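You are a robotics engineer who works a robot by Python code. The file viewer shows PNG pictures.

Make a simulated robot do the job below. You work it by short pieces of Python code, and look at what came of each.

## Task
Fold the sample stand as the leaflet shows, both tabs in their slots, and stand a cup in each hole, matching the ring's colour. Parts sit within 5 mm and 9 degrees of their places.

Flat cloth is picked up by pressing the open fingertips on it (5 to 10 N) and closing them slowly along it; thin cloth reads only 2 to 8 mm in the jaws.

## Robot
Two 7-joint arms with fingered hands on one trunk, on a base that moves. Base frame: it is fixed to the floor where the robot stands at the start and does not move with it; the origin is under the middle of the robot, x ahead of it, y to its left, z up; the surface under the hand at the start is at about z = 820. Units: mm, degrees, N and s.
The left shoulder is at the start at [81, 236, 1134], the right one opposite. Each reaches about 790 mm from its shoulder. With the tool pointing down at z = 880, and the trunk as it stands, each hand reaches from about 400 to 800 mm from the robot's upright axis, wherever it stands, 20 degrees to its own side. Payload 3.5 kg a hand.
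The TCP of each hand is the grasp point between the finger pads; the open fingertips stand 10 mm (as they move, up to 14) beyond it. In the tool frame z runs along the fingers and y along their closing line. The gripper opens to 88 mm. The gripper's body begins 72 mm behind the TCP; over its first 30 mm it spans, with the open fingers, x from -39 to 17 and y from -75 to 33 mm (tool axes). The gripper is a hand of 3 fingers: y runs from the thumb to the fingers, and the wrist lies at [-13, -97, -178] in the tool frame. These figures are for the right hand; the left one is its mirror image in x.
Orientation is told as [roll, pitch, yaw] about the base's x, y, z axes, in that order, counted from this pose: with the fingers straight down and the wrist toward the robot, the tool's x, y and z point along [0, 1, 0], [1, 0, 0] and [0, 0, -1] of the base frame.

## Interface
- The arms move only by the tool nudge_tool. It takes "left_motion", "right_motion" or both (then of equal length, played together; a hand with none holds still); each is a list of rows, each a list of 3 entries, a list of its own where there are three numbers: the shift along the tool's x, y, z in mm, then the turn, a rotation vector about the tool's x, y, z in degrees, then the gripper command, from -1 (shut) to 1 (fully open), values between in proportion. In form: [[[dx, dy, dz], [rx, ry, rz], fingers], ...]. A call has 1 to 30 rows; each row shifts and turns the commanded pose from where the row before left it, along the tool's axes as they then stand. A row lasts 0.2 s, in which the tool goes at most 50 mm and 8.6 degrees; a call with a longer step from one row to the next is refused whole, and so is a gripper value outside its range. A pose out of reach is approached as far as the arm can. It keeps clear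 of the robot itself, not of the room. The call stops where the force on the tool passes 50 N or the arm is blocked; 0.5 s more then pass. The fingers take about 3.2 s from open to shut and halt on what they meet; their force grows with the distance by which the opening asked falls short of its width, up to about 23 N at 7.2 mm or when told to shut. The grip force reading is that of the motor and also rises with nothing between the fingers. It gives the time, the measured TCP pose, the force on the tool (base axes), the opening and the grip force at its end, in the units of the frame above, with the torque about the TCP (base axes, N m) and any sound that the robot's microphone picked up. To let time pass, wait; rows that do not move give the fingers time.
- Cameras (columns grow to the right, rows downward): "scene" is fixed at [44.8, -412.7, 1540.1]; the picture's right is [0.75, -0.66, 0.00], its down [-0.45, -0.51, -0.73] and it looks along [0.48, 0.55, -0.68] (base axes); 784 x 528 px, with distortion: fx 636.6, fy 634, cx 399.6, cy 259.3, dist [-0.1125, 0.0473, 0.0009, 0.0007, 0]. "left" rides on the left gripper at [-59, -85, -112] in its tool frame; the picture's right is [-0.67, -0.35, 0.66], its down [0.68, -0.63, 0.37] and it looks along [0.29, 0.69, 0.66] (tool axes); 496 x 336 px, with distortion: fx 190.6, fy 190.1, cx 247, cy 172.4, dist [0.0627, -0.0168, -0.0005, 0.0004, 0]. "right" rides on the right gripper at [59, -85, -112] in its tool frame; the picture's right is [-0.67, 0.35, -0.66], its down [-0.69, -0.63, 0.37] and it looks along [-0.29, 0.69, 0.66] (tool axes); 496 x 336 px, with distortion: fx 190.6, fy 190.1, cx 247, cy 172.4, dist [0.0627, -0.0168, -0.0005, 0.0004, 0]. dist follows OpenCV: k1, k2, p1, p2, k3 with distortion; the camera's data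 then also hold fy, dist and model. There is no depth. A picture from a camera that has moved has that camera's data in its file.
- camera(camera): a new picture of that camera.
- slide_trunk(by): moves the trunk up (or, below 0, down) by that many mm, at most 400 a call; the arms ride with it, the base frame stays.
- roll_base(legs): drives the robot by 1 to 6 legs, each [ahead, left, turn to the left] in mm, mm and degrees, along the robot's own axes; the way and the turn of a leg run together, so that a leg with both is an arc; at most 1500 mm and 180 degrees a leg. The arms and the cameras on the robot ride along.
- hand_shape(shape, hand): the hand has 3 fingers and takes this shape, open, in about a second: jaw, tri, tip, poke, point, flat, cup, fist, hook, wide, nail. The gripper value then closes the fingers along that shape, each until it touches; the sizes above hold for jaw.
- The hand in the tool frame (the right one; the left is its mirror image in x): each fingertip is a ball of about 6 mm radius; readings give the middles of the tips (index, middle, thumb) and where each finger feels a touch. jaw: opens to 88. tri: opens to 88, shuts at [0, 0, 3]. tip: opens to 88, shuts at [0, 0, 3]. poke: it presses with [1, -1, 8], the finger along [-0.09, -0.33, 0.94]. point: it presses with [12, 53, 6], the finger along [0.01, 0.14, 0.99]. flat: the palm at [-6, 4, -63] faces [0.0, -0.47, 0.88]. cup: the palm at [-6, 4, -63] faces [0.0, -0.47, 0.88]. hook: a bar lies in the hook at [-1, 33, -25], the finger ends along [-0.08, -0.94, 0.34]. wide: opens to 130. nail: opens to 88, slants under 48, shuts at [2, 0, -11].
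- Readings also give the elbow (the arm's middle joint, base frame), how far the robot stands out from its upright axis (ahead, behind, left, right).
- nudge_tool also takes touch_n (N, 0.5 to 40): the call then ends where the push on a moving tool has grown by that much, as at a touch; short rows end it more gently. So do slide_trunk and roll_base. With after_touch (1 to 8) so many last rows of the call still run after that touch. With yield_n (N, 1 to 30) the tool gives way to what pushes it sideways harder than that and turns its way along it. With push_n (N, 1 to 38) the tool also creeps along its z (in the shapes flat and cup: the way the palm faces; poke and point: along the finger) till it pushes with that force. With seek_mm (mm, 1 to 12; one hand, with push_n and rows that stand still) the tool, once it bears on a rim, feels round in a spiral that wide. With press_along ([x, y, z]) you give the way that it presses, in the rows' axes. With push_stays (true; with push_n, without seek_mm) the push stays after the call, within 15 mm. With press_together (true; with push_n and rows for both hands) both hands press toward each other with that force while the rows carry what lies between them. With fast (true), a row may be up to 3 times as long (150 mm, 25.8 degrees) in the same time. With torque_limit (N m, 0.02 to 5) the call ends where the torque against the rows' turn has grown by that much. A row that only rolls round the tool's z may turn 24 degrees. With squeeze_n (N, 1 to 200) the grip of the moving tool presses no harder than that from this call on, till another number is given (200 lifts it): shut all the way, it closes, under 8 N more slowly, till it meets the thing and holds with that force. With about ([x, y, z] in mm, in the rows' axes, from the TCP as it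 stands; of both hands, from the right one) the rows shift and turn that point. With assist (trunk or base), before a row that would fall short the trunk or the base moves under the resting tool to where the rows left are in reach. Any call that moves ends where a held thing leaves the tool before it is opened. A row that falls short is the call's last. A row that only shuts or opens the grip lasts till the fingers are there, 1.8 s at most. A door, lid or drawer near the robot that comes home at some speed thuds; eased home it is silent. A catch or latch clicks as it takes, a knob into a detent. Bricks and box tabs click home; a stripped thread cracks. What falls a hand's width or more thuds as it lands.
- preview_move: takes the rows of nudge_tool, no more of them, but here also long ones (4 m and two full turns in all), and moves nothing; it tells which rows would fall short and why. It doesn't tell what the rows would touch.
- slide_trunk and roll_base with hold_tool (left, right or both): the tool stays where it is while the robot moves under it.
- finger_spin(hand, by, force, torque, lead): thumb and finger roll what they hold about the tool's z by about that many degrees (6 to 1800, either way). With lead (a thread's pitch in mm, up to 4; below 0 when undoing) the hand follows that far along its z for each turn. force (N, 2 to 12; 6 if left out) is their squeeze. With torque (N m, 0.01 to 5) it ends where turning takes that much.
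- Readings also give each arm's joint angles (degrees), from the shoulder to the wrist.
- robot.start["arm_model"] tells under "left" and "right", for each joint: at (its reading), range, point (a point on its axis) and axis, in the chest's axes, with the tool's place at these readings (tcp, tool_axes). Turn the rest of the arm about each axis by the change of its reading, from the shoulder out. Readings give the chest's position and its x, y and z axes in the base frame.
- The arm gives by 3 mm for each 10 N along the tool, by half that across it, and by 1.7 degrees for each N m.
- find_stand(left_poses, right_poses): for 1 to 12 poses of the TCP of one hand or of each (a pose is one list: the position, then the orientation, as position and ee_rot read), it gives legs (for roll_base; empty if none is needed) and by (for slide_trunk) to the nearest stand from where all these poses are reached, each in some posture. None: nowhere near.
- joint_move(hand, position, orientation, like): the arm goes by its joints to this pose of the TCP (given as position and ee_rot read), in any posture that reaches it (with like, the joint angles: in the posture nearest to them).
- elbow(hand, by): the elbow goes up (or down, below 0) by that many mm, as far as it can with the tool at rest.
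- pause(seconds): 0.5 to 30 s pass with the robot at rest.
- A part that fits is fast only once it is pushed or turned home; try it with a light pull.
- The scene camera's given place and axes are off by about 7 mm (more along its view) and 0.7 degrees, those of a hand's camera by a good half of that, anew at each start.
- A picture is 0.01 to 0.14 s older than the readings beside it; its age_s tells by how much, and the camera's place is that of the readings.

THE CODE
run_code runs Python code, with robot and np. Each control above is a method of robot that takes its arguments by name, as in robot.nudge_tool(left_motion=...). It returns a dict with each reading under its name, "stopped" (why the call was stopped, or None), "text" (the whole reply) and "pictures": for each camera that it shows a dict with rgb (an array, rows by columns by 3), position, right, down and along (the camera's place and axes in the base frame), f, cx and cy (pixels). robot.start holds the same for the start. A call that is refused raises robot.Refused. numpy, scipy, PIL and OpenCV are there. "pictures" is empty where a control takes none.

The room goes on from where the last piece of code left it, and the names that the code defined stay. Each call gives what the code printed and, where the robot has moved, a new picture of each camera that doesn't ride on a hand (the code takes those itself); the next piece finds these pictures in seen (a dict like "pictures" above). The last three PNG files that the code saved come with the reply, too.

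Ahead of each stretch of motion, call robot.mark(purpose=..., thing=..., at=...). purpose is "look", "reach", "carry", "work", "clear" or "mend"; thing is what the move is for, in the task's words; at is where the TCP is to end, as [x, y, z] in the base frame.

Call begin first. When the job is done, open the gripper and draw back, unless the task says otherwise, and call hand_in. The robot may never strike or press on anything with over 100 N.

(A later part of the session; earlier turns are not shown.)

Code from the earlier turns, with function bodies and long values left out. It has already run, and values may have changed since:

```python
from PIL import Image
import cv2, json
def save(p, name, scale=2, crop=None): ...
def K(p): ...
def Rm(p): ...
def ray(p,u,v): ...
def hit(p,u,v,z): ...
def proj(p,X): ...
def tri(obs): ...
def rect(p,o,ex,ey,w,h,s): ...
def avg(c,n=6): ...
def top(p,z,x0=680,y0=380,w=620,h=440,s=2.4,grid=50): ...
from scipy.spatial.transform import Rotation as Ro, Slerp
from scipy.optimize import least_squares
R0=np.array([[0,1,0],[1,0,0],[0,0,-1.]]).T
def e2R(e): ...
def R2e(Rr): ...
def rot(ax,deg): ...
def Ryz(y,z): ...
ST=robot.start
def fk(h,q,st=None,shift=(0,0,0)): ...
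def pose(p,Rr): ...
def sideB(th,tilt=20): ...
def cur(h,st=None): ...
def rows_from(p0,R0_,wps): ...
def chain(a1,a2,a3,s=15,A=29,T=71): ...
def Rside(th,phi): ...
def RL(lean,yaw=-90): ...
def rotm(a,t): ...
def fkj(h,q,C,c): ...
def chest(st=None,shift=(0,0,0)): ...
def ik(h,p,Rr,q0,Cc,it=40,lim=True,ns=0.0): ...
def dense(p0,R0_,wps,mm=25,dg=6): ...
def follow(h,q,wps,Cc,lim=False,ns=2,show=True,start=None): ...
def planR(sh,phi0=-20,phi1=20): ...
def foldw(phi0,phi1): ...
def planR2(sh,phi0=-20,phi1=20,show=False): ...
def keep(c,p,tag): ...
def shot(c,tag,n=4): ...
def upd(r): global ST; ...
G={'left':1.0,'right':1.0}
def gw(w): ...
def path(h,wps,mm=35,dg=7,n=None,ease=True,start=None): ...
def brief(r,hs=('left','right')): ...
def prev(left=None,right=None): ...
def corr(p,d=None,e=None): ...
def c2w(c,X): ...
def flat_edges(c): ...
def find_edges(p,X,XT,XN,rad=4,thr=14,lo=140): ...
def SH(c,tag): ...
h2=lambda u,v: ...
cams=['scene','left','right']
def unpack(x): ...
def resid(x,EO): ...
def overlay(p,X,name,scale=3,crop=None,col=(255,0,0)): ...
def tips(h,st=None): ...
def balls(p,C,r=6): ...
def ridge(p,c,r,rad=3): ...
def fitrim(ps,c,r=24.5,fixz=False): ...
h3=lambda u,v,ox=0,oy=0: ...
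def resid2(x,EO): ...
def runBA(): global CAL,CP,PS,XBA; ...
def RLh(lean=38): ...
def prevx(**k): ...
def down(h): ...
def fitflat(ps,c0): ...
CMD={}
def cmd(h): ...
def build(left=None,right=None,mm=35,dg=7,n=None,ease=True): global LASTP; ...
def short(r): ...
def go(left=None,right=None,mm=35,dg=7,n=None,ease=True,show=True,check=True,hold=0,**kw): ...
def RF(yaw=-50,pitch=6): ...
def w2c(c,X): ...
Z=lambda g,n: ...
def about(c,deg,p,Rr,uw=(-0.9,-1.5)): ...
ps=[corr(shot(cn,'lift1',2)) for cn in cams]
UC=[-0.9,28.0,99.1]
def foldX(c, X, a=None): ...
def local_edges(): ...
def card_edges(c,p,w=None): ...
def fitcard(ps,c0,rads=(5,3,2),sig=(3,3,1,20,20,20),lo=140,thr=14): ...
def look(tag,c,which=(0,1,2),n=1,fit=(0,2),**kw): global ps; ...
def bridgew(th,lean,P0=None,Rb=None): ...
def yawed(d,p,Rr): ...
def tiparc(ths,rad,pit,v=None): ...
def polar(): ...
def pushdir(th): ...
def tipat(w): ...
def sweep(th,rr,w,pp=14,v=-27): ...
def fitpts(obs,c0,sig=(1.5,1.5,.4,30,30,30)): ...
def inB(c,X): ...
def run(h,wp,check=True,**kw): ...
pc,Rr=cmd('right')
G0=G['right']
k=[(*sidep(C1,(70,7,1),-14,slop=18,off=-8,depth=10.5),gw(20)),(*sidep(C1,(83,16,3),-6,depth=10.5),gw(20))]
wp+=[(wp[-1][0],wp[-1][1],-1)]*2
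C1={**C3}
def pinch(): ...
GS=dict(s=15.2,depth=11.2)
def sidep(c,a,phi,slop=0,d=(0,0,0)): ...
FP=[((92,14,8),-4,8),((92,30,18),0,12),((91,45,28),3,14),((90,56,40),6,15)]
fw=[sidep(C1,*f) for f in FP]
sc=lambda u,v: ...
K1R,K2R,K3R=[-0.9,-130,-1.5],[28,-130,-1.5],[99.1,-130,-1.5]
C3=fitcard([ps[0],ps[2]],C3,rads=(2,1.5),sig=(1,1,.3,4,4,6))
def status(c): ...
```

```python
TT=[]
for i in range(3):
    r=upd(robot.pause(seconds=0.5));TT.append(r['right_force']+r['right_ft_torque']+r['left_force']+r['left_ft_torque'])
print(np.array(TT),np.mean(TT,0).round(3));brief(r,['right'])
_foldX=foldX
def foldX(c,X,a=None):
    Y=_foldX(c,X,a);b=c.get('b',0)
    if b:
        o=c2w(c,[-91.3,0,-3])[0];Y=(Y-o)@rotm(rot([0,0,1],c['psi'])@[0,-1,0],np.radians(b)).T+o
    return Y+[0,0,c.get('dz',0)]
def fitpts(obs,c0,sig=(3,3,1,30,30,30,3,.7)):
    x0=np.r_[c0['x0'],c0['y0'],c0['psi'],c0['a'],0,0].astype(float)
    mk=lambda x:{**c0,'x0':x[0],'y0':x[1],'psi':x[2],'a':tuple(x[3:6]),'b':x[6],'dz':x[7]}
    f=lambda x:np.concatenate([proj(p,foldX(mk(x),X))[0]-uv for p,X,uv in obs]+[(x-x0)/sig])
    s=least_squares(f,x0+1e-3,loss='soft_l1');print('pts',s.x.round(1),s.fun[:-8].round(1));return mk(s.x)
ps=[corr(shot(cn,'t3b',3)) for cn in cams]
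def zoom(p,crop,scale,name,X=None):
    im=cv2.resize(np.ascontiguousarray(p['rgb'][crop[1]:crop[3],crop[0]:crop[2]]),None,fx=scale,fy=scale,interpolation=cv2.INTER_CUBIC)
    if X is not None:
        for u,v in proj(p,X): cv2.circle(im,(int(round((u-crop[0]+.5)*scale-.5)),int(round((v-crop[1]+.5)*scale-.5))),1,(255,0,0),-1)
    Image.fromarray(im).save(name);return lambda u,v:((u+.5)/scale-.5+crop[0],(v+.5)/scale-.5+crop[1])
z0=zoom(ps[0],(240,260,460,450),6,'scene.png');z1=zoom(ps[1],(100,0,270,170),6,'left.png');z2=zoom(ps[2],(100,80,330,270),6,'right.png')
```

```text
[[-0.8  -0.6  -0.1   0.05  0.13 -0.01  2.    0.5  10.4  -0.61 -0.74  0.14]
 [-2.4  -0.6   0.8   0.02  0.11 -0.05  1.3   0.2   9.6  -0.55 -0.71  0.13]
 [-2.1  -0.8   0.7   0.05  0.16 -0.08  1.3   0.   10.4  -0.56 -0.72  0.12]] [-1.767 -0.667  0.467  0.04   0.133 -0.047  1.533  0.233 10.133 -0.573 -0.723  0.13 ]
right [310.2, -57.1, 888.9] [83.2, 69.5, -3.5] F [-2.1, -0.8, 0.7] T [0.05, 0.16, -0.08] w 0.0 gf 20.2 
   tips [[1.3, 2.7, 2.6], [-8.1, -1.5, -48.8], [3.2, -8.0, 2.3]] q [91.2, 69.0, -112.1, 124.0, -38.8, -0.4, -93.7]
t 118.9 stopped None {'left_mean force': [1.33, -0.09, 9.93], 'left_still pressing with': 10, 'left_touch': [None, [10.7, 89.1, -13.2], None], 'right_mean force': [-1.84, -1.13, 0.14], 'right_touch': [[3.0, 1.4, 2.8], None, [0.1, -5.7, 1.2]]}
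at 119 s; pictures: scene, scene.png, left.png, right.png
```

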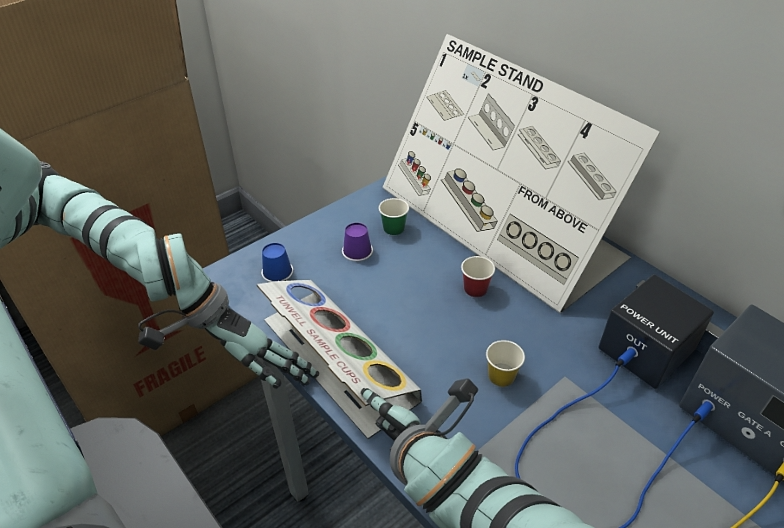

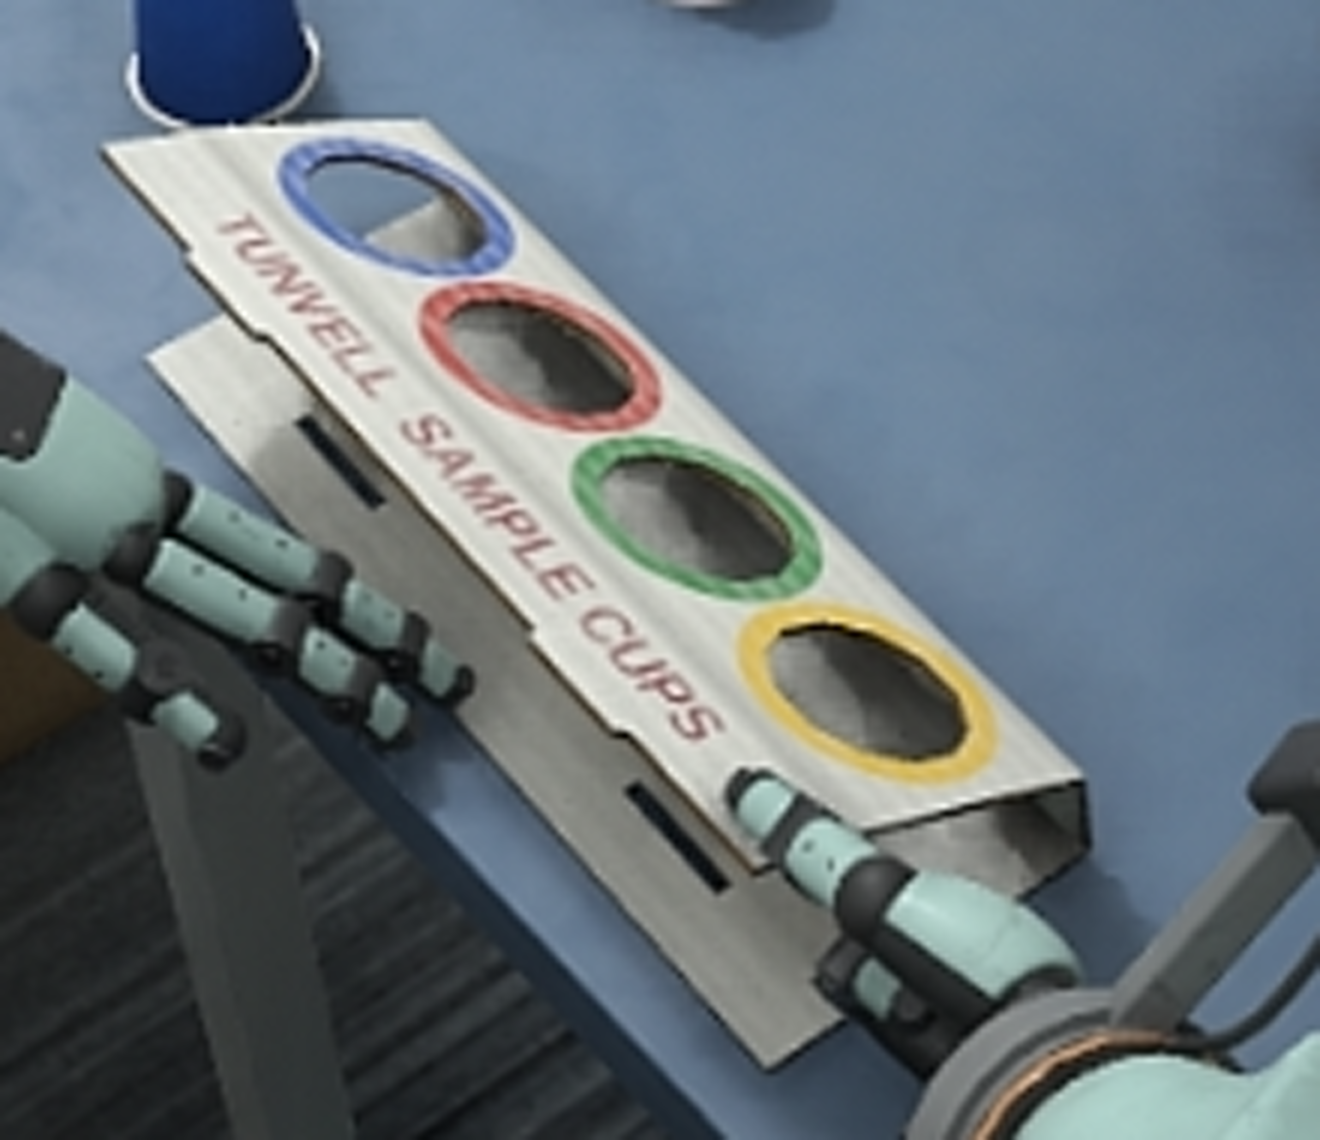

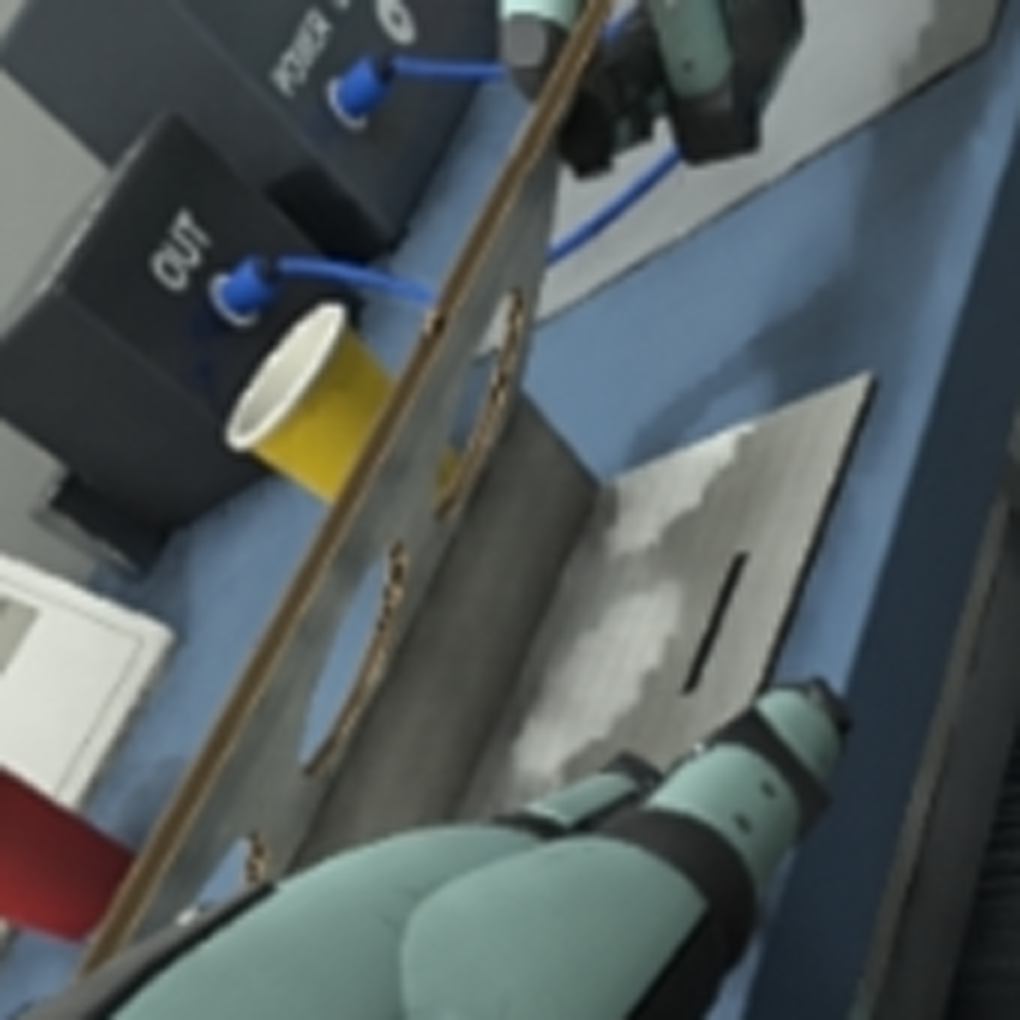

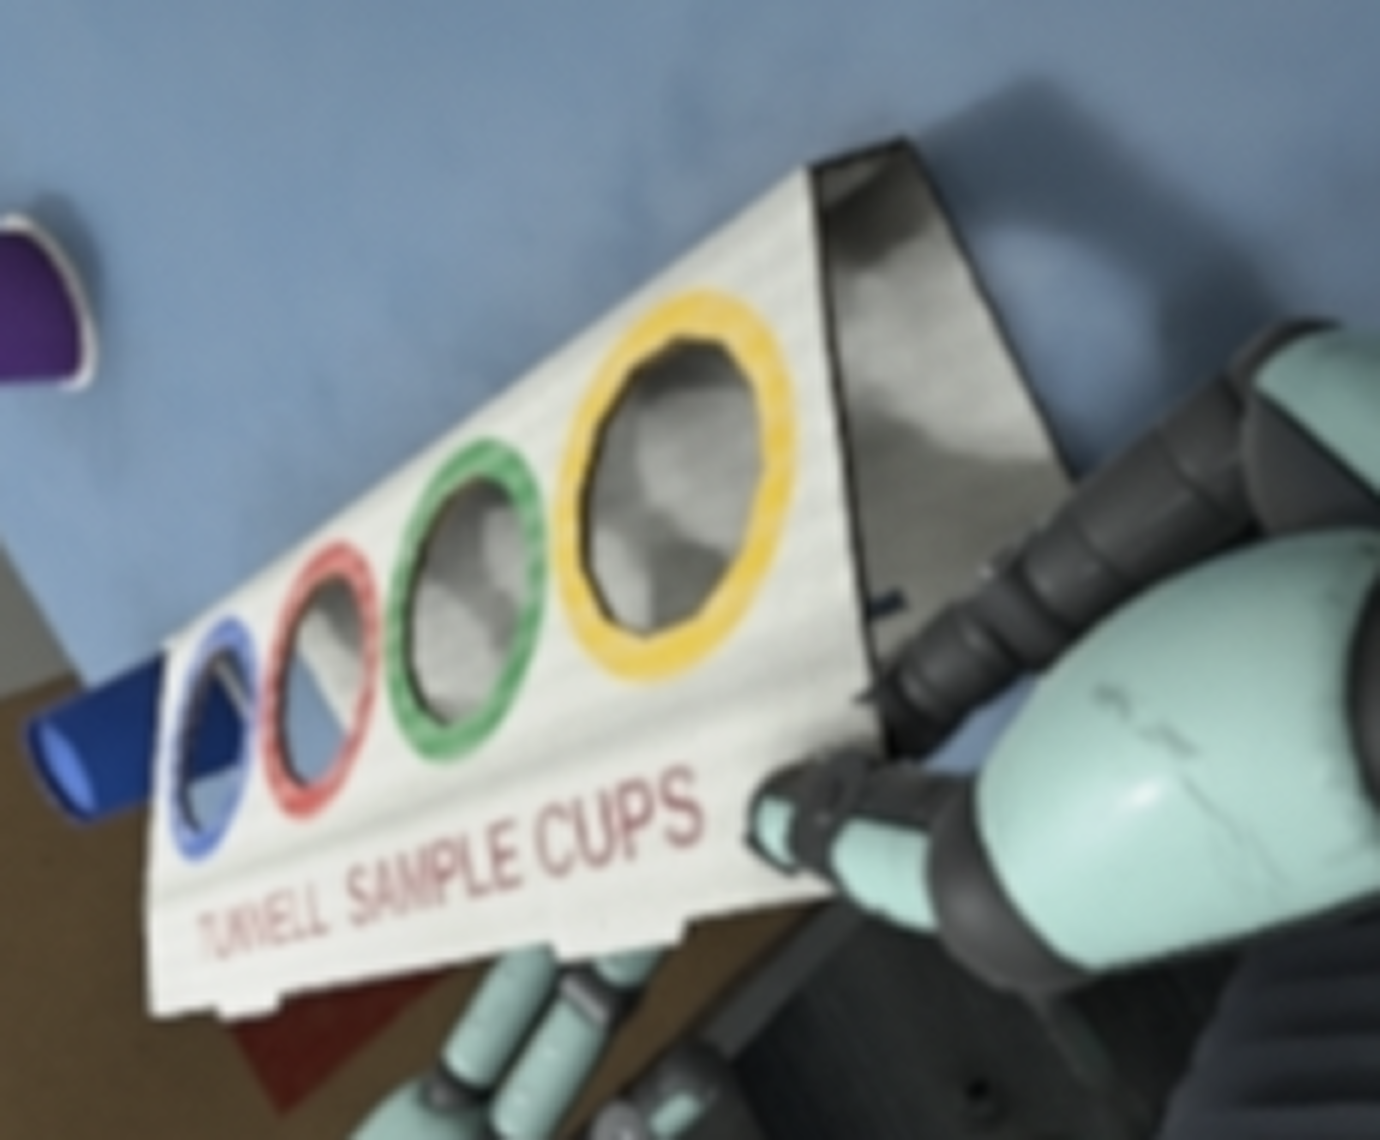

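```python
obs=[(ps[0],[126.7,130,-3],z0(102,144)),(ps[0],[28.01,130,-3],z0(424,120)),(ps[0],K2R,z0(1082,783)),(ps[0],K1R,z0(1087,848)),(ps[0],[-91.3,-130,0],z0(768,1068)),(ps[0],[-91.3,130,0],z0(146,357)),(ps[0],[126.7,-130,-3],z0(757,866)),(ps[0],[99.0,130,-3],z0(188,127)),
 (ps[1],[-91.3,-130,0],z1(869,371)),(ps[1],[-2.4,-130,0],z1(600,487)),(ps[1],[27.2,-130,0],z1(521,386)),
 (ps[2],K2R,z2(812,167)),(ps[2],K1R,z2(904,143)),(ps[2],[126.7,130,-3],z2(151,1020)),(ps[2],[99.0,130,-3],z2(143,900)),(ps[2],[28.01,130,-3],z2(166,638)),(ps[2],[129.7,-86,-3],z2(682,941)),(ps[2],[129.7,-54,-3],z2(555,962))]
C3=fitpts(obs,{**C3,'a':(94,53,12)});status(C3)
C4=fitpts(obs[:8],{**C3,'a':(94,53,12)});C4=fitpts(obs[11:],{**C3,'a':(94,53,12)})
```

```text
pts [394.8  61.7  -1.8  95.2  53.2   8.6   0.9  -0.1] [-0.3 -0.7  0.1 -0.6  0.6 -1.   0.9 -0.5  0.2  0.1 -0.6 -0.2  0.6 -0.7  2.  -0.8 -0.4 -0.  -1.2 -1.2 -0.5  0.5  0.7  1.9  1.1  0.7  1.  -0.9  1.3  0.3  2.3  0.2 -0.1
  0.3  0.3  0.1]
B-frame tips [[12.1, -118.8, 6.2], [17.9, -118.8, -3.0]] L tip [-90.   -6.1   2.1]
tab end [[-93.6  -0.   76.2]] thetaB 157.1
pts [394.6  61.8  -1.9  97.2  52.4   6.2   0.3  -0.1] [-0.6 -0.2 -0.1  0.  -0.  -0.1  0.7  0.  -0.1  0.1 -0.6 -0.3 -0.1  0.   1.5  0.3]
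pts [395.2  60.6  -1.8  92.2  55.4  10.2   2.3   0.1] [-0.7  0.1  0.5 -0.2  0.4 -0.9 -0.   0.4  0.6 -0.1 -0.3  0.3  0.   0. ]
at 119 s; pictures: none, as the robot has not moved
```

```python
C1={**C3,'b':0,'dz':0,'psi':-2.0}
def Rfork(th,dn=0):
    # hand turned th about the crease direction, then the whole tipped down by dn degrees
    return rot([0,0,1],C1['psi'])@rot([-1,0,0],dn)@Rside(th,0)
def thumbw(pol,rad,th,w,dn=5,v=-119):
    Rr=Rfork(th,dn);X=c2w(C1,[UC[0]+rad*np.cos(np.radians(pol)),v,-1.5+rad*np.sin(np.radians(pol))])[0]
    return X-Rr@np.array([.5,-(w/2+6),3]),Rr,gw(w)
t=w2c(C1,tips('right'))[2];print(t,np.degrees(np.arctan2(t[2]+1.5,t[0]+.9)),np.hypot(t[2]+1.5,t[0]+.9))
pc,Rr=cmd('right');Xp=pc+Rr@pinch()
k=[]
for a,sl in (((92,48,5),36),((88,42,2),28)):
    k.append((*sidep(C1,a,4,slop=sl),-1))
k+=[thumbw(115,116,158,6),thumbw(104,118,151,14),thumbw(92,119,144,16),thumbw(81,119.5,138,16),thumbw(71,120,134,16)]
robot.mark(purpose='mend',thing='sample stand (wider grip on the stiff tab wall)',at=[float(v) for v in k[-1][0]])
r=go(right=k,mm=11,dg=7)
C3=look('f0',{**C1,'a':(61,22,0)},which=(0,1,2),fit=(0,),rads=(12,8,5,3,2),sig=(2,2,.5,10,10,3),lo=100);status(C3)
```

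```text
[ -80.39894687 -119.04759144   74.23714512] 136.38816422387197 109.8007181417508
right [415.5, -59.4, 928.6] [-82.4, 43.7, -176.9] F [0.6, 0.0, -0.2] T [0.01, 0.01, -0.03] w 17.9 gf 0.1 
   tips [[-0.1, 13.9, 2.9], [-6.9, -3.9, -39.7], [-0.7, -15.2, 1.8]] q [98.0, 50.9, -110.2, 76.0, -25.3, 79.0, -81.4]
t 122.6 stopped None {'left_still pressing with': 10, 'left_touch': [None, [9.7, 89.5, -12.8], None], "right joints allow a turn about the tool's z of": [280.0, -320.0]}
card [394.46  61.82  -1.93  58.12  25.15   1.08] [225] 0.13
B-frame tips [[1.2, -118.4, 7.8], [23.8, -117.6, -10.6]] L tip [-89.3  -5.8   2.7]
tab end [[ 25.7  -0.  124.1]] thetaB 84.3
at 123 s; pictures: scene, scene.png, left.png, right.png
```

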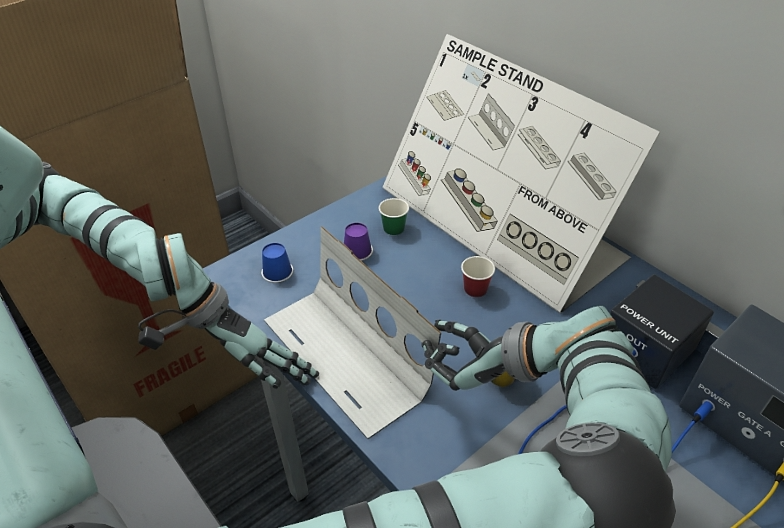

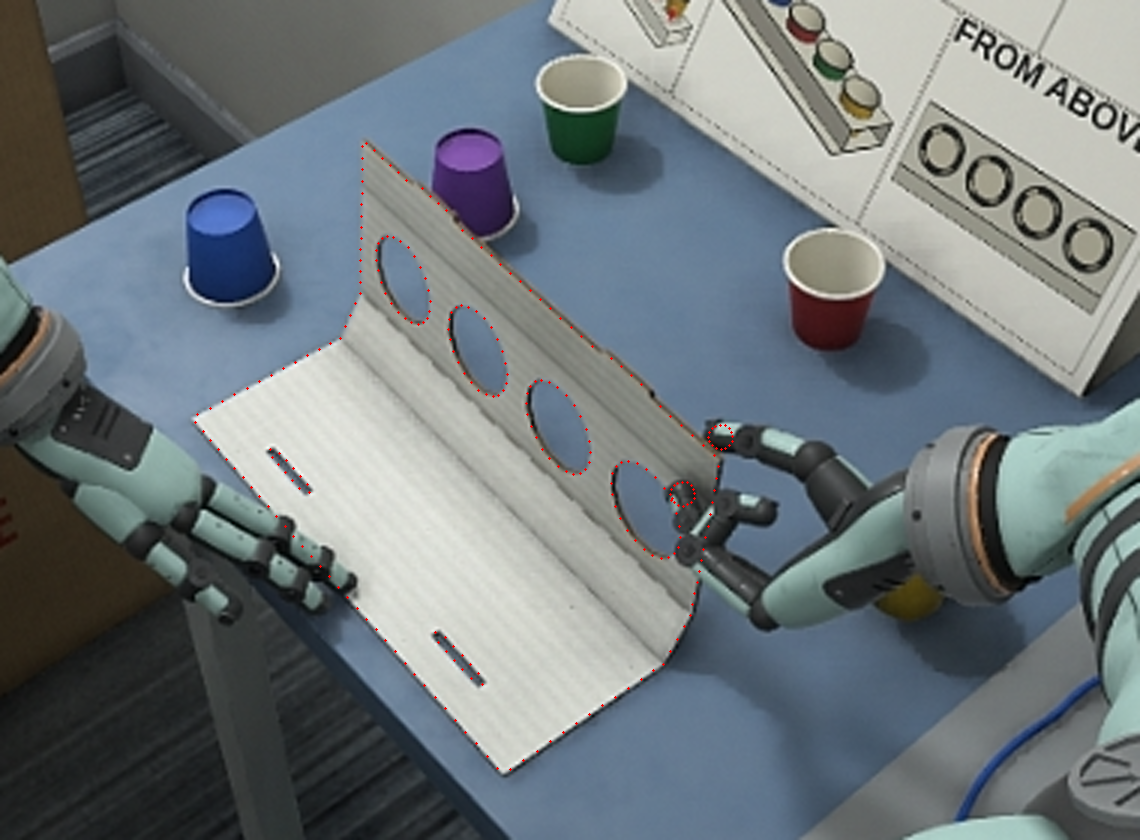

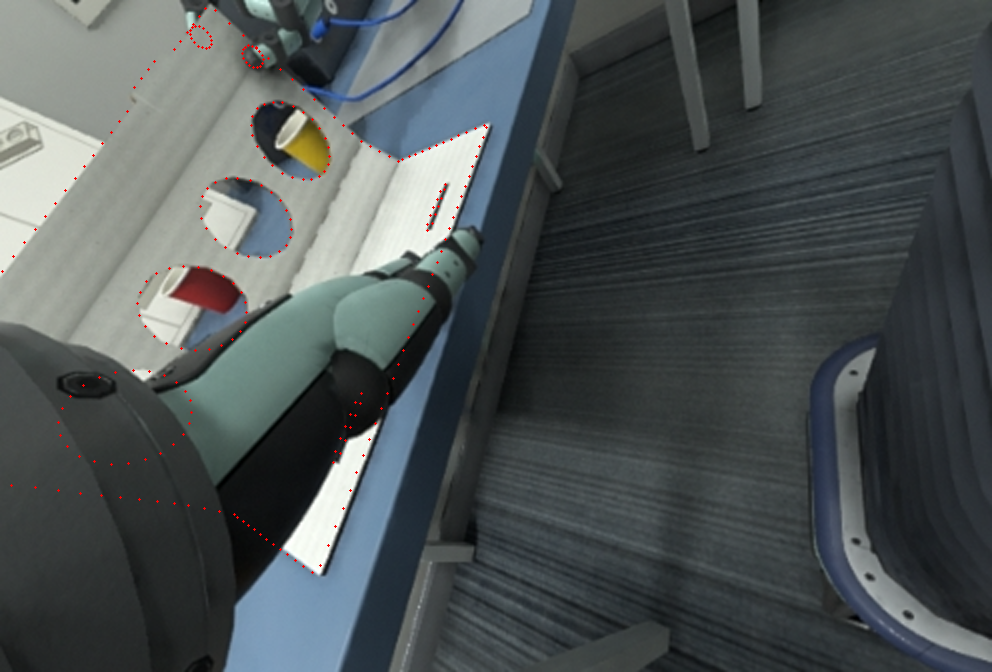

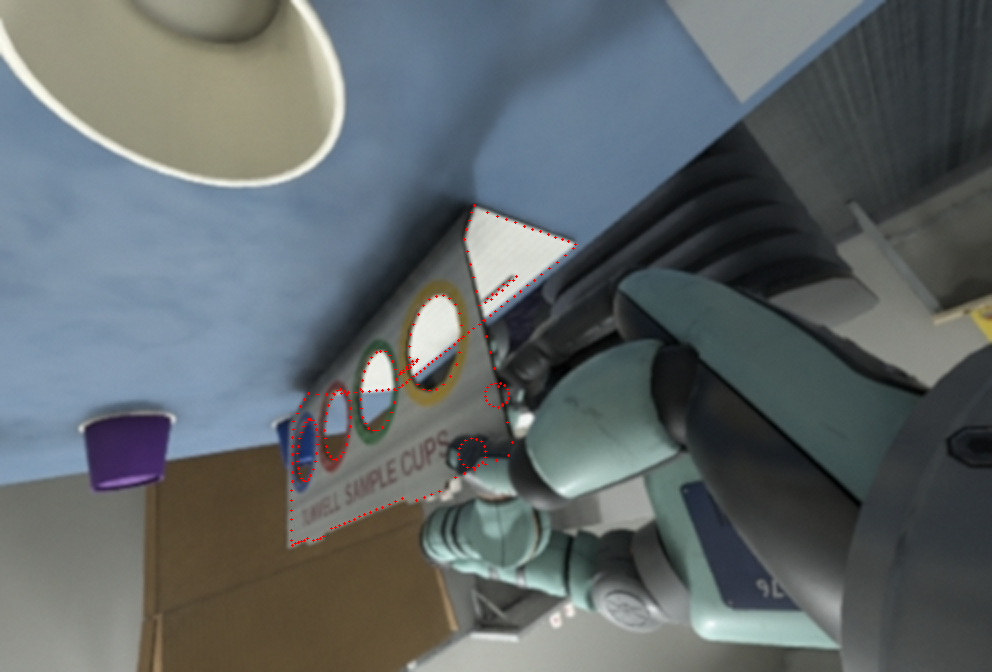

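```python
C1={**C3}
pl,Rl=cur('left');CMD['left']=None;Rz=rot([0,0,1],C1['psi']);U=Rz@[1,0,0]
D=Rz@[7.5,-86,0]
robot.mark(purpose='reach',thing='sample stand (hold the base near its right end)',at=[float(v) for v in pl+D])
up=np.array([0,0,1.])
wp=[(pl+d,Rl,1) for d in (5*up,12*up,17*up+.02*D,19*up+.15*D,20*up+.4*D,19*up+.68*D,17*up+.9*D,14*up+D,10*up+D)]
r=run('left',wp)
C3=look('f1',C1,which=(),fit=(0,),sig=(2,2,.5,10,10,3),lo=100);status(C3)
```

```text
left [239.2, 31.0, 819.1] [-7.0, 4.5, -45.9] F [0.2, 0.5, 0.5] T [0.01, 0.0, -0.01] w 80.6 gf 0.1 
   tips [[-8.6, 80.6, -20.4], [8.5, 89.1, -17.1], [-34.6, 48.4, -40.2]] q [50.2, 44.3, -61.8, 133.5, 63.9, -87.0, 72.8]
t 124.8 stopped None {"left joints allow a turn about the tool's z of": [290.0, -50.0]}
card [387.96  67.42  -1.94  55.75  23.25   1.61] [234] 0.13
B-frame tips [[2.3, -124.0, 7.3], [26.0, -123.2, -9.6]] L tip [-75.3 -96.4   4.8]
tab end [[ 33.9  -0.  122.4]] thetaB 80.6
at 125 s; pictures: scene
```

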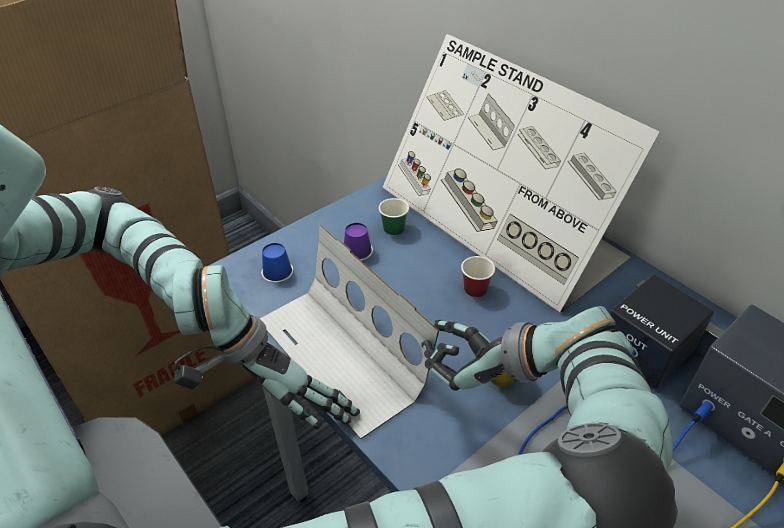

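```python
C1={**C3}
pl,Rl=cmd('left');D=Rz@[-8,2,0]
r=run('left',[(pl+d,Rl,1) for d in (4*up,5*up+.6*D,3*up+D)])
robot.mark(purpose='work',thing='sample stand (hold the base down)',at=ST['left_position'])
r=upd(robot.nudge_tool(left_motion=Z(1,6),push_n=12,press_along=down('left'),push_stays=True));brief(r,['left']);CMD['left']=None
C3=look('f2',C1,which=(),fit=(0,),sig=(2,2,.5,10,10,3),lo=100);status(C3)
C1={**C3}
def forkp(c,a,slop,sm=12.0,dn=3,v=-118.5,d=(0,0,0),mid=None):
    Rr=rot([0,0,1],c['psi'])@rot([-1,0,0],dn)@Rside(sum(a)+slop,0)
    X=foldX(c,[UC[2]+sm,v,-1.5-.5],a)[0]+rot([0,0,1],c['psi'])@np.array(d,float)
    t=np.array(ST['right_fingertips']);m=(t[0]+t[2])/2 if mid is None else mid
    return X-Rr@m,Rr
w=forkp(C1,(58,25,1),60)
robot.mark(purpose='reach',thing='sample stand (lever grip on the tab wall)',at=[float(v) for v in w[0]])
G['right']=gw(12.5)
r=go(right=[w],mm=3,dg=3,hold=1)
C3=look('f3',{**C1,'a':(58,25,1)},which=(0,),fit=(0,),sig=(2,2,.5,10,10,3),lo=100);status(C3);print(ST['left_force'])
```

```text
left [229.5, 32.9, 822.7] [-7.0, 4.5, -45.9] F [0.3, 0.1, 0.5] T [-0.04, 0.01, 0.0] w 80.6 gf 0.1 
   tips [[-8.6, 80.6, -20.4], [8.5, 89.1, -17.1], [-34.6, 48.4, -40.2]] q [49.9, 44.8, -61.9, 135.5, 63.9, -88.3, 74.4]
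t 125.9 stopped None {"left joints allow a turn about the tool's z of": [290.0, -50.0]}
left [230.7, 32.7, 810.4] [-6.8, 3.3, -46.0] F [-0.2, 0.0, 6.6] T [-0.38, -0.47, 0.01] w 80.6 gf 0.1 
   tips [[-8.6, 80.6, -20.4], [9.1, 93.3, -21.3], [-34.6, 48.4, -40.2]] q [47.7, 44.6, -62.4, 134.5, 60.1, -85.6, 72.1]
t 127.6 stopped None {'left_mean force': [-0.47, 0.8, 3.9], 'left_still pressing with': 12, 'left_touch': [None, [9.2, 93.4, -16.9], None], 'right_mean force': [0.09, 0.0, -0.01], "left joints allow a turn about the tool's z of": [290.0, -50.0]}
card [389.1   65.87  -1.58  55.67  23.68   1.89] [233] 0.11
B-frame tips [[1.8, -122.6, 9.1], [25.3, -122.0, -8.0]] L tip [-82.  -95.3   1.9]
tab end [[ 33.2  -0.  122.5]] thetaB 81.2
right [409.1, -56.0, 930.1] [-84.7, 53.5, -177.4] F [-0.1, -1.8, 0.3] T [-0.01, 0.04, -0.01] w 11.5 gf 1.6 
   tips [[-0.2, 9.7, 3.2], [-6.5, -2.4, -44.9], [1.6, -11.2, 1.2]] q [97.5, 54.1, -107.9, 82.8, -25.6, 69.0, -84.3]
t 129.3 stopped None {'left_still pressing with': 12, 'left_touch': [None, [9.9, 90.9, -15.6], None], 'right_touch': [[3.8, 8.1, 3.2], None, [-3.0, -8.2, 1.0]], "right joints allow a turn about the tool's z of": [290.0, -310.0]}
card [386.6   68.68   0.01  56.58  28.14   3.21] [215] 0.12
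B-frame tips [[5.5, -121.7, 5.1], [21.8, -123.3, -8.1]] L tip [-83.3 -95.3   2.8]
tab end [[ 22.7   0.  124. ]] thetaB 87.9
[1.0, 0.8, 12.8]
at 129 s; pictures: scene, scene.png
```

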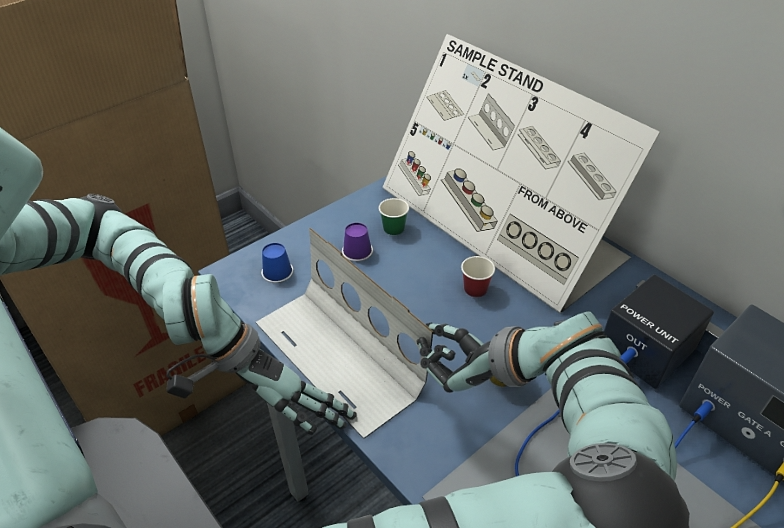

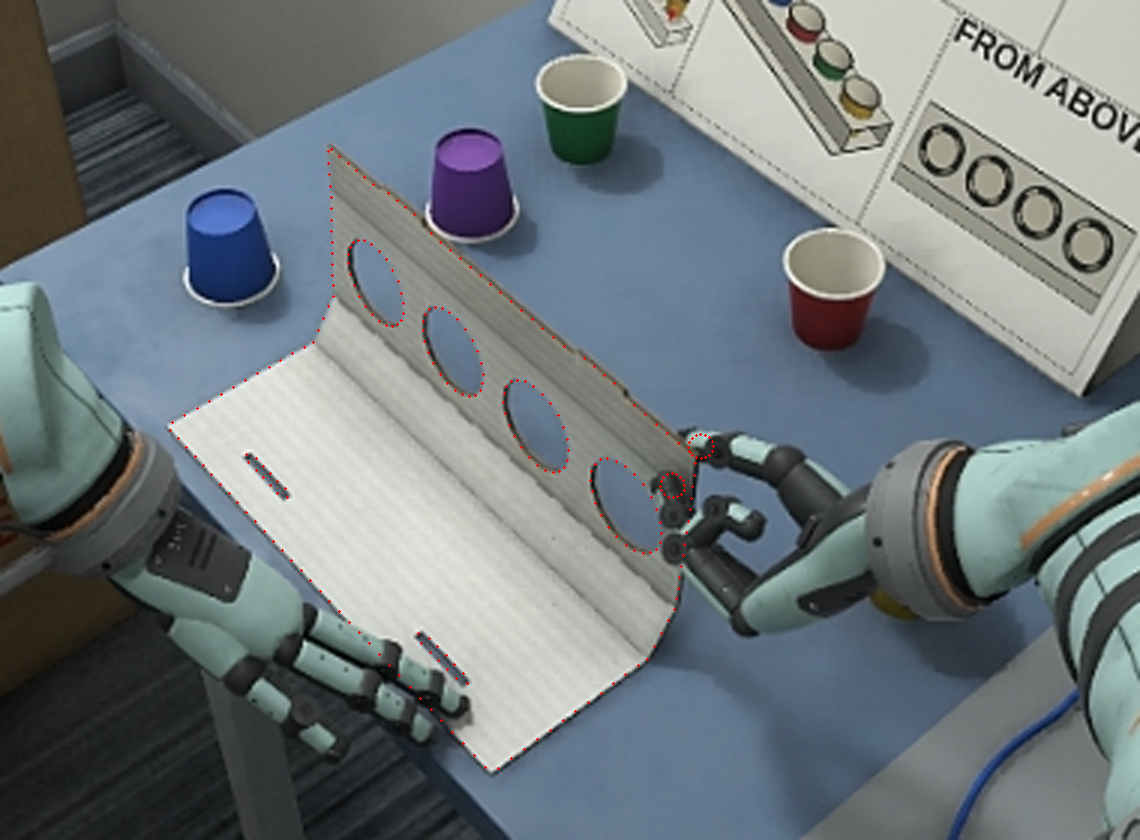

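```python
C1={**C3}
mid=np.array([0.3,-0.7,2.3])
G['right']=gw(16)
pc,Rr=cmd('right')
k=[(pc,Rr,gw(16))]+[(*forkp(C1,(57,27,2),sl,sm=12.3,v=v,mid=mid),gw(16)) for sl,v in((57,-120.5),(57,-118.8),(60,-118.5))]
robot.mark(purpose='work',thing='sample stand (third fold, stiff crease)',at=[float(v) for v in k[-1][0]])
r=run('right',k,squeeze_n=200)
C3=look('f4',{**C1,'a':(57,27,2)},which=(),fit=(0,),sig=(2,2,.5,10,10,3),lo=100);status(C3)
```

```text
right [406.8, -49.7, 931.3] [-84.4, 55.4, -175.3] F [0.0, 0.0, -0.1] T [0.0, 0.01, -0.01] w 16.4 gf 0.0 
   tips [[0.8, 12.2, 2.9], [-6.5, -2.4, -44.9], [1.2, -12.9, 2.2]] q [97.9, 53.4, -107.5, 82.7, -26.8, 68.7, -84.9]
t 131.3 stopped None {'left_still pressing with': 12, 'left_touch': [None, [9.5, 89.2, -13.2], None], 'right_touch': [[4.6, 9.8, 2.8], None, [-4.0, -10.5, 1.8]], "right joints allow a turn about the tool's z of": [290.0, -320.0]}
card [386.08  69.03  -0.    58.14  26.57   1.84] [208] 0.12
B-frame tips [[3.2, -116.4, 6.6], [24.5, -116.0, -6.6]] L tip [-83.2 -95.2   4.1]
tab end [[ 22.8  -0.  124.4]] thetaB 86.5
at 131 s; pictures: scene
```

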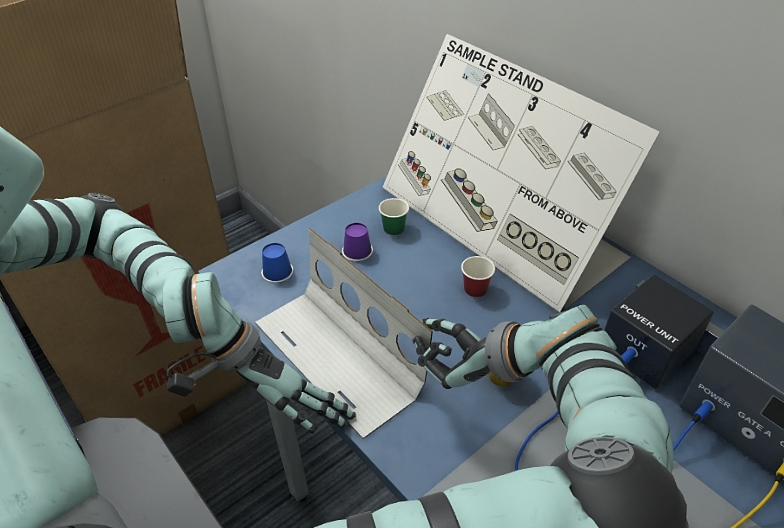

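```python
C1={**C3}
t=np.array(ST['right_fingertips']);mid=(t[0]+t[2])/2
off=cmd('right')[0]-cur('right')[0];print(off)
k=[forkp(C1,a,sl,sm=13,v=-116.3,mid=mid,d=off*.7) for a,sl in(((57,28,3),64),((53,33,9),72),((48,40,18),78),((46,44,35),80))]
r=go(right=k,mm=3,dg=5,hold=3)
C3=look('f5',{**C1,'a':(46,44,30)},which=(0,1,2),fit=(0,1),rads=(8,5,3,2),sig=(2,2,1,10,10,20),lo=90);status(C3)
```

```text
[ 2.82123758 -2.43702134 -2.73474352]
right [394.7, -48.8, 924.2] [82.6, 65.8, -6.8] F [-3.9, 2.9, 0.9] T [0.02, 0.38, -0.16] w 15.7 gf 0.7 
   tips [[0.8, 12.2, 2.9], [-6.4, -2.9, -42.0], [8.0, -12.6, 2.3]] q [94.8, 65.2, -106.4, 111.5, -38.0, 7.9, -93.1]
t 134.7 stopped None {'left_mean force': [2.1, -1.91, 12.26], 'left_still pressing with': 12, 'left_touch': [None, [10.4, 88.5, -13.4], None], 'right_mean force': [-3.8, 2.45, -0.26], 'right_touch': [[3.8, 23.5, -10.6], None, [3.6, -11.8, 1.7]], "right joints allow a turn about the tool's z of": [350.0, -260.0]}
card [384.87  70.62   0.79  46.3   40.6   41.89] [190, 66] 0.24
B-frame tips [[5.4, -117.3, 7.2], [27.5, -116.5, -6.1]] L tip [-83.5 -95.1   4.2]
tab end [[  3.7  -0.  114.2]] thetaB 128.8
at 135 s; pictures: scene, scene.png, left.png, right.png
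```

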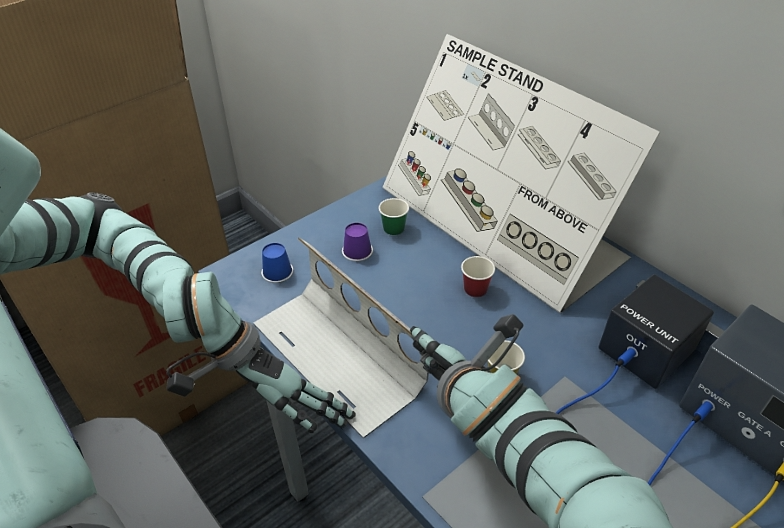

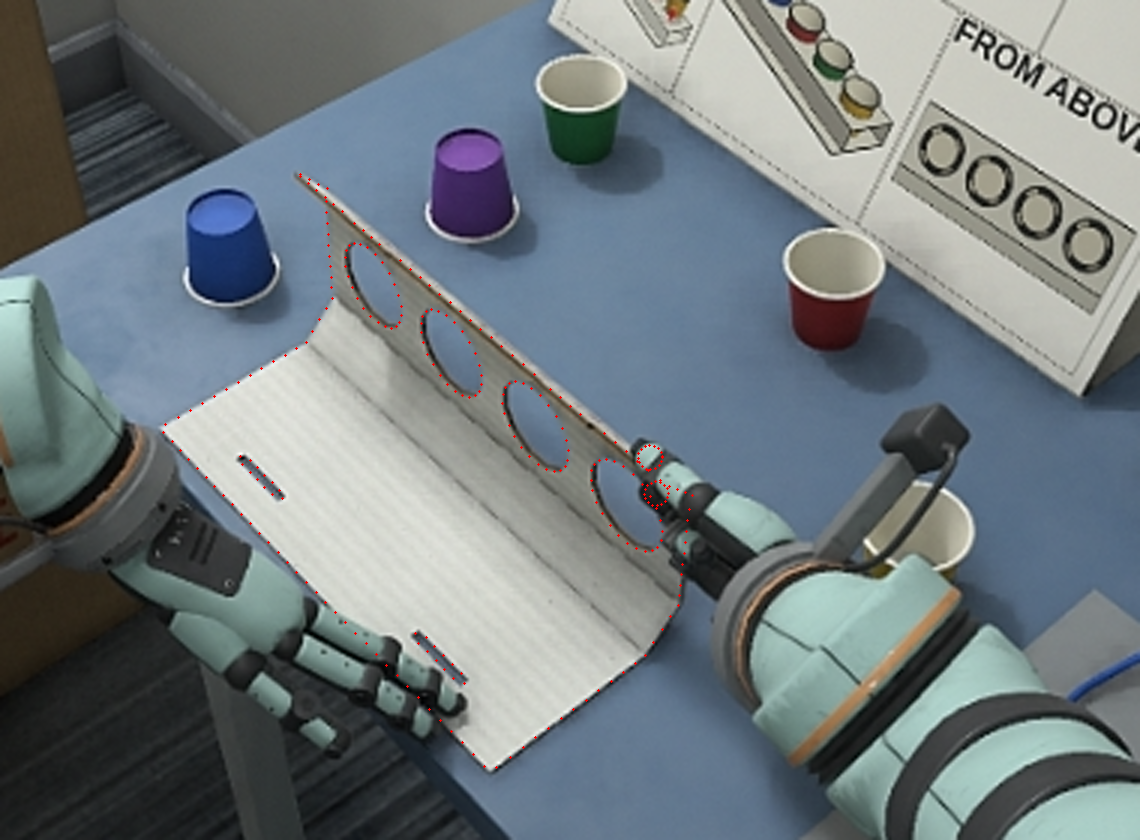

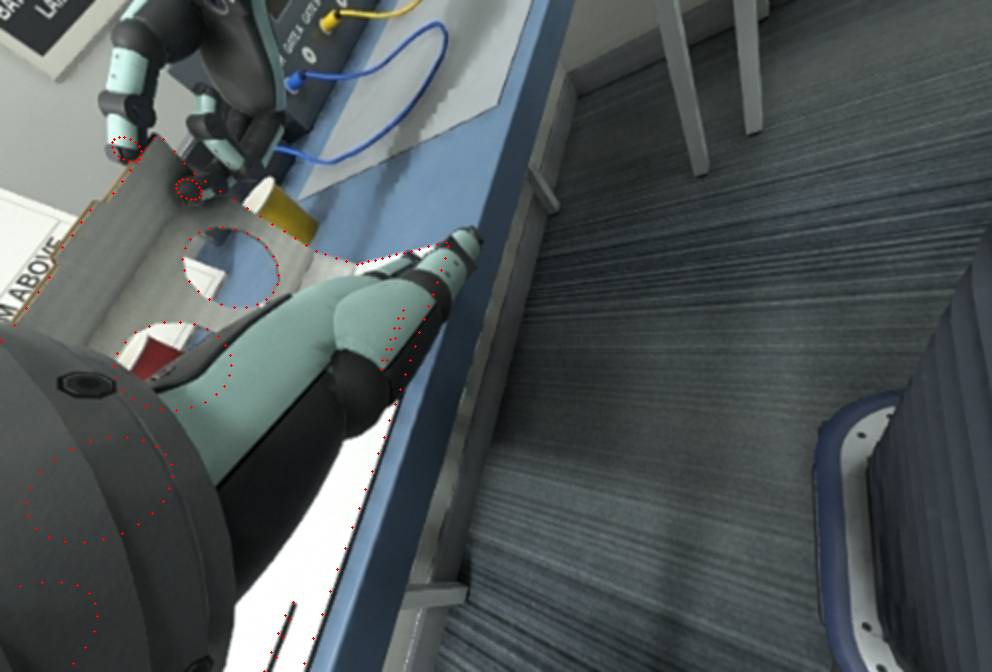

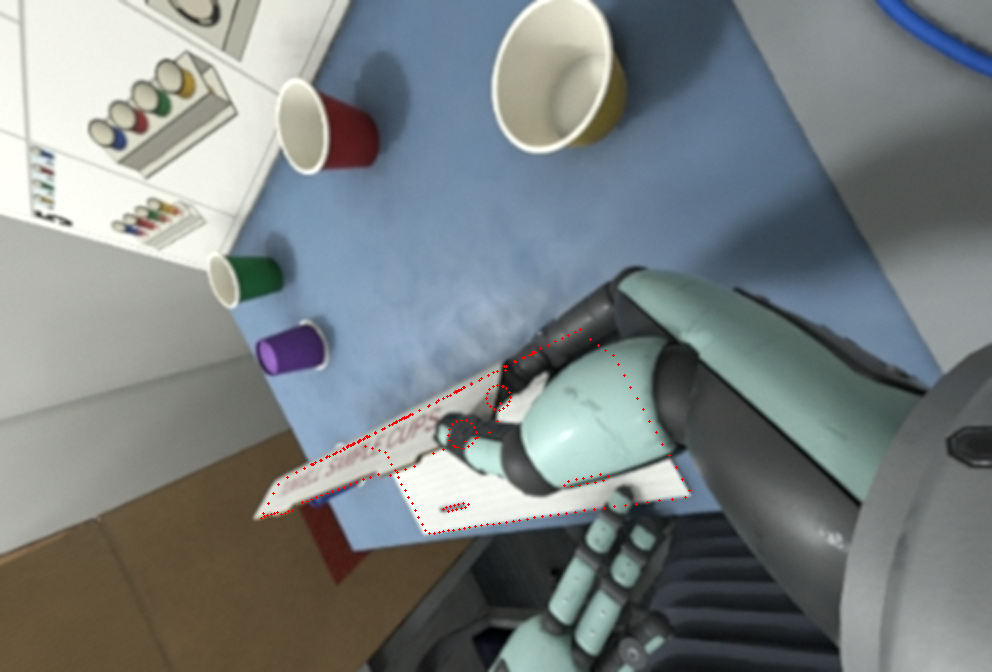

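```python
C1={**C3}
k=[(*forkp(C1,a,sl,sm=14,v=-117.5,mid=mid,d=off*.7),g) for a,sl,g in(((48,38,33),70,gw(16)),((53,30,22),61,gw(16)),((57,26,18),52,gw(20)))]
p1,R1=k[-1][:2]
RV=rot([0,0,1],C1['psi'])@rot([0,1,0],-5)@R0
E0=foldX(C1,[126.7,-105,-1.5],(57,26,18))[0];print(E0)
sl=Slerp([0,1],Ro.from_matrix([R1,RV]))
k2=[(p1+[0,-28,4],R1,gw(30)),(p1+[-5,-45,40],sl(.35).as_matrix(),gw(30)),(p1+[-15,-25,62],sl(.75).as_matrix(),gw(30)),(E0+[-15,0,35],RV,gw(30))]
follow('right',ST['right_joint angles'],k+k2+[(E0+[0,0,-85],RV)],chest(),lim=True)
robot.mark(purpose='clear',thing='sample stand (tab wall)',at=[float(v) for v in k2[0][0]])
r=go(right=k,mm=6,dg=7)
robot.mark(purpose='reach',thing='sample stand (free edge of the tab wall)',at=[float(v) for v in E0+[-15,0,-8]])
r=go(right=k2,mm=18,dg=8)
r=upd(robot.hand_shape(shape='fist',hand='right'));G['right']=1.;brief(r,['right'])
C3=look('k0',{**C1,'a':(57,26,18)},which=(0,1,2),fit=(0,1,2),rads=(8,5,3,2),sig=(2,2,1,10,10,20),lo=90);status(C3)
```

```text
[404.55980525 -34.11449729 943.5741621 ]
[405. -51. 924.] [  94.   63. -103.  102.  -35.   27.  -93.] 0.0 elb [ 221. -417. 1170.] wr [ 379. -224. 1027.]
[409. -51. 927.] [  97.   58. -105.   91.  -30.   51.  -90.] 0.0 elb [ 237. -394. 1171.] wr [ 423. -223. 1033.]
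[409. -51. 929.] [  97.   54. -106.   84.  -29.   64.  -88.] 0.0 elb [ 246. -380. 1167.] wr [ 444. -223. 1030.]
[409. -79. 933.] [  97.   58. -107.   84.  -30.   67.  -90.] 0.0 elb [ 236. -395. 1171.] wr [ 444. -251. 1034.]
[404. -96. 969.] [ 116.   56. -114.   89.  -57.   70. -102.] 0.0 elb [ 232. -365. 1252.] wr [ 439. -198. 1140.]
[394. -76. 991.] [ 136.   49. -123.  108.  -92.   56.  -94.] 0.0 elb [ 209. -310. 1331.] wr [ 347. -104. 1186.]
[390. -34. 979.] [ 141.   36. -126.  118. -129.   56.  -75.] 0.0 elb [ 207. -239. 1350.] wr [ 278.  -48. 1147.]
[405. -34. 859.] [ 123.   27. -129.  111. -149.   60.  -63.] 0.0 elb [ 262. -217. 1258.] wr [ 293.  -48. 1027.]
right [405.9, -49.2, 930.4] [-83.2, 62.7, -173.3] F [0.2, -0.3, -0.6] T [-0.01, -0.04, -0.01] w 21.9 gf 0.0 
   tips [[-0.3, 16.6, 2.6], [-6.3, -3.5, -39.3], [0.0, -16.5, 1.7]] q [98.1, 55.3, -106.6, 86.3, -28.0, 62.4, -86.8]
t 136.9 stopped None {'left_still pressing with': 12, 'left_touch': [None, [9.6, 89.2, -12.5], None], "right joints allow a turn about the tool's z of": [300.0, -310.0]}
right [386.9, -30.7, 981.9] [-0.5, -4.8, 0.9] F [0.1, 0.7, 0.6] T [0.01, -0.01, -0.02] w 31.2 gf 0.2 
   tips [[0.0, 20.7, 2.9], [-6.3, -3.5, -39.3], [-0.9, -20.6, 2.0]] q [144.9, 34.6, -128.2, 118.7, -126.7, 53.9, -72.7]
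t 141.3 stopped None {'left_still pressing with': 12, 'left_touch': [None, [10.5, 89.4, -12.6], None], "right joints allow a turn about the tool's z of": [360.0, -220.0]}
right [387.0, -31.1, 981.6] [-0.3, -4.7, 0.8] F [-0.3, 0.0, -0.2] T [0.04, 0.0, 0.02] w 0.0 gf 0.0 
   tips [[4.7, -3.4, -43.1], [-8.1, -6.8, -43.5], [25.2, 25.8, -17.1]] q [144.8, 34.7, -128.2, 118.7, -126.6, 53.7, -72.9]
t 142.9 stopped None {'left_still pressing with': 12, 'left_touch': [None, [9.9, 89.6, -13.3], None]}
card [384.18  71.21   0.67  53.58  28.39  14.96] [68, 68, 103] 0.38
B-frame tips [[111.9, -97.4, 18.1], [84.7, -77.0, -10.0]] L tip [-82.2 -96.7   2.6]
tab end [[ 22.5  -0.  122.5]] thetaB 96.9
at 143 s; pictures: scene, scene.png, left.png, right.png
```

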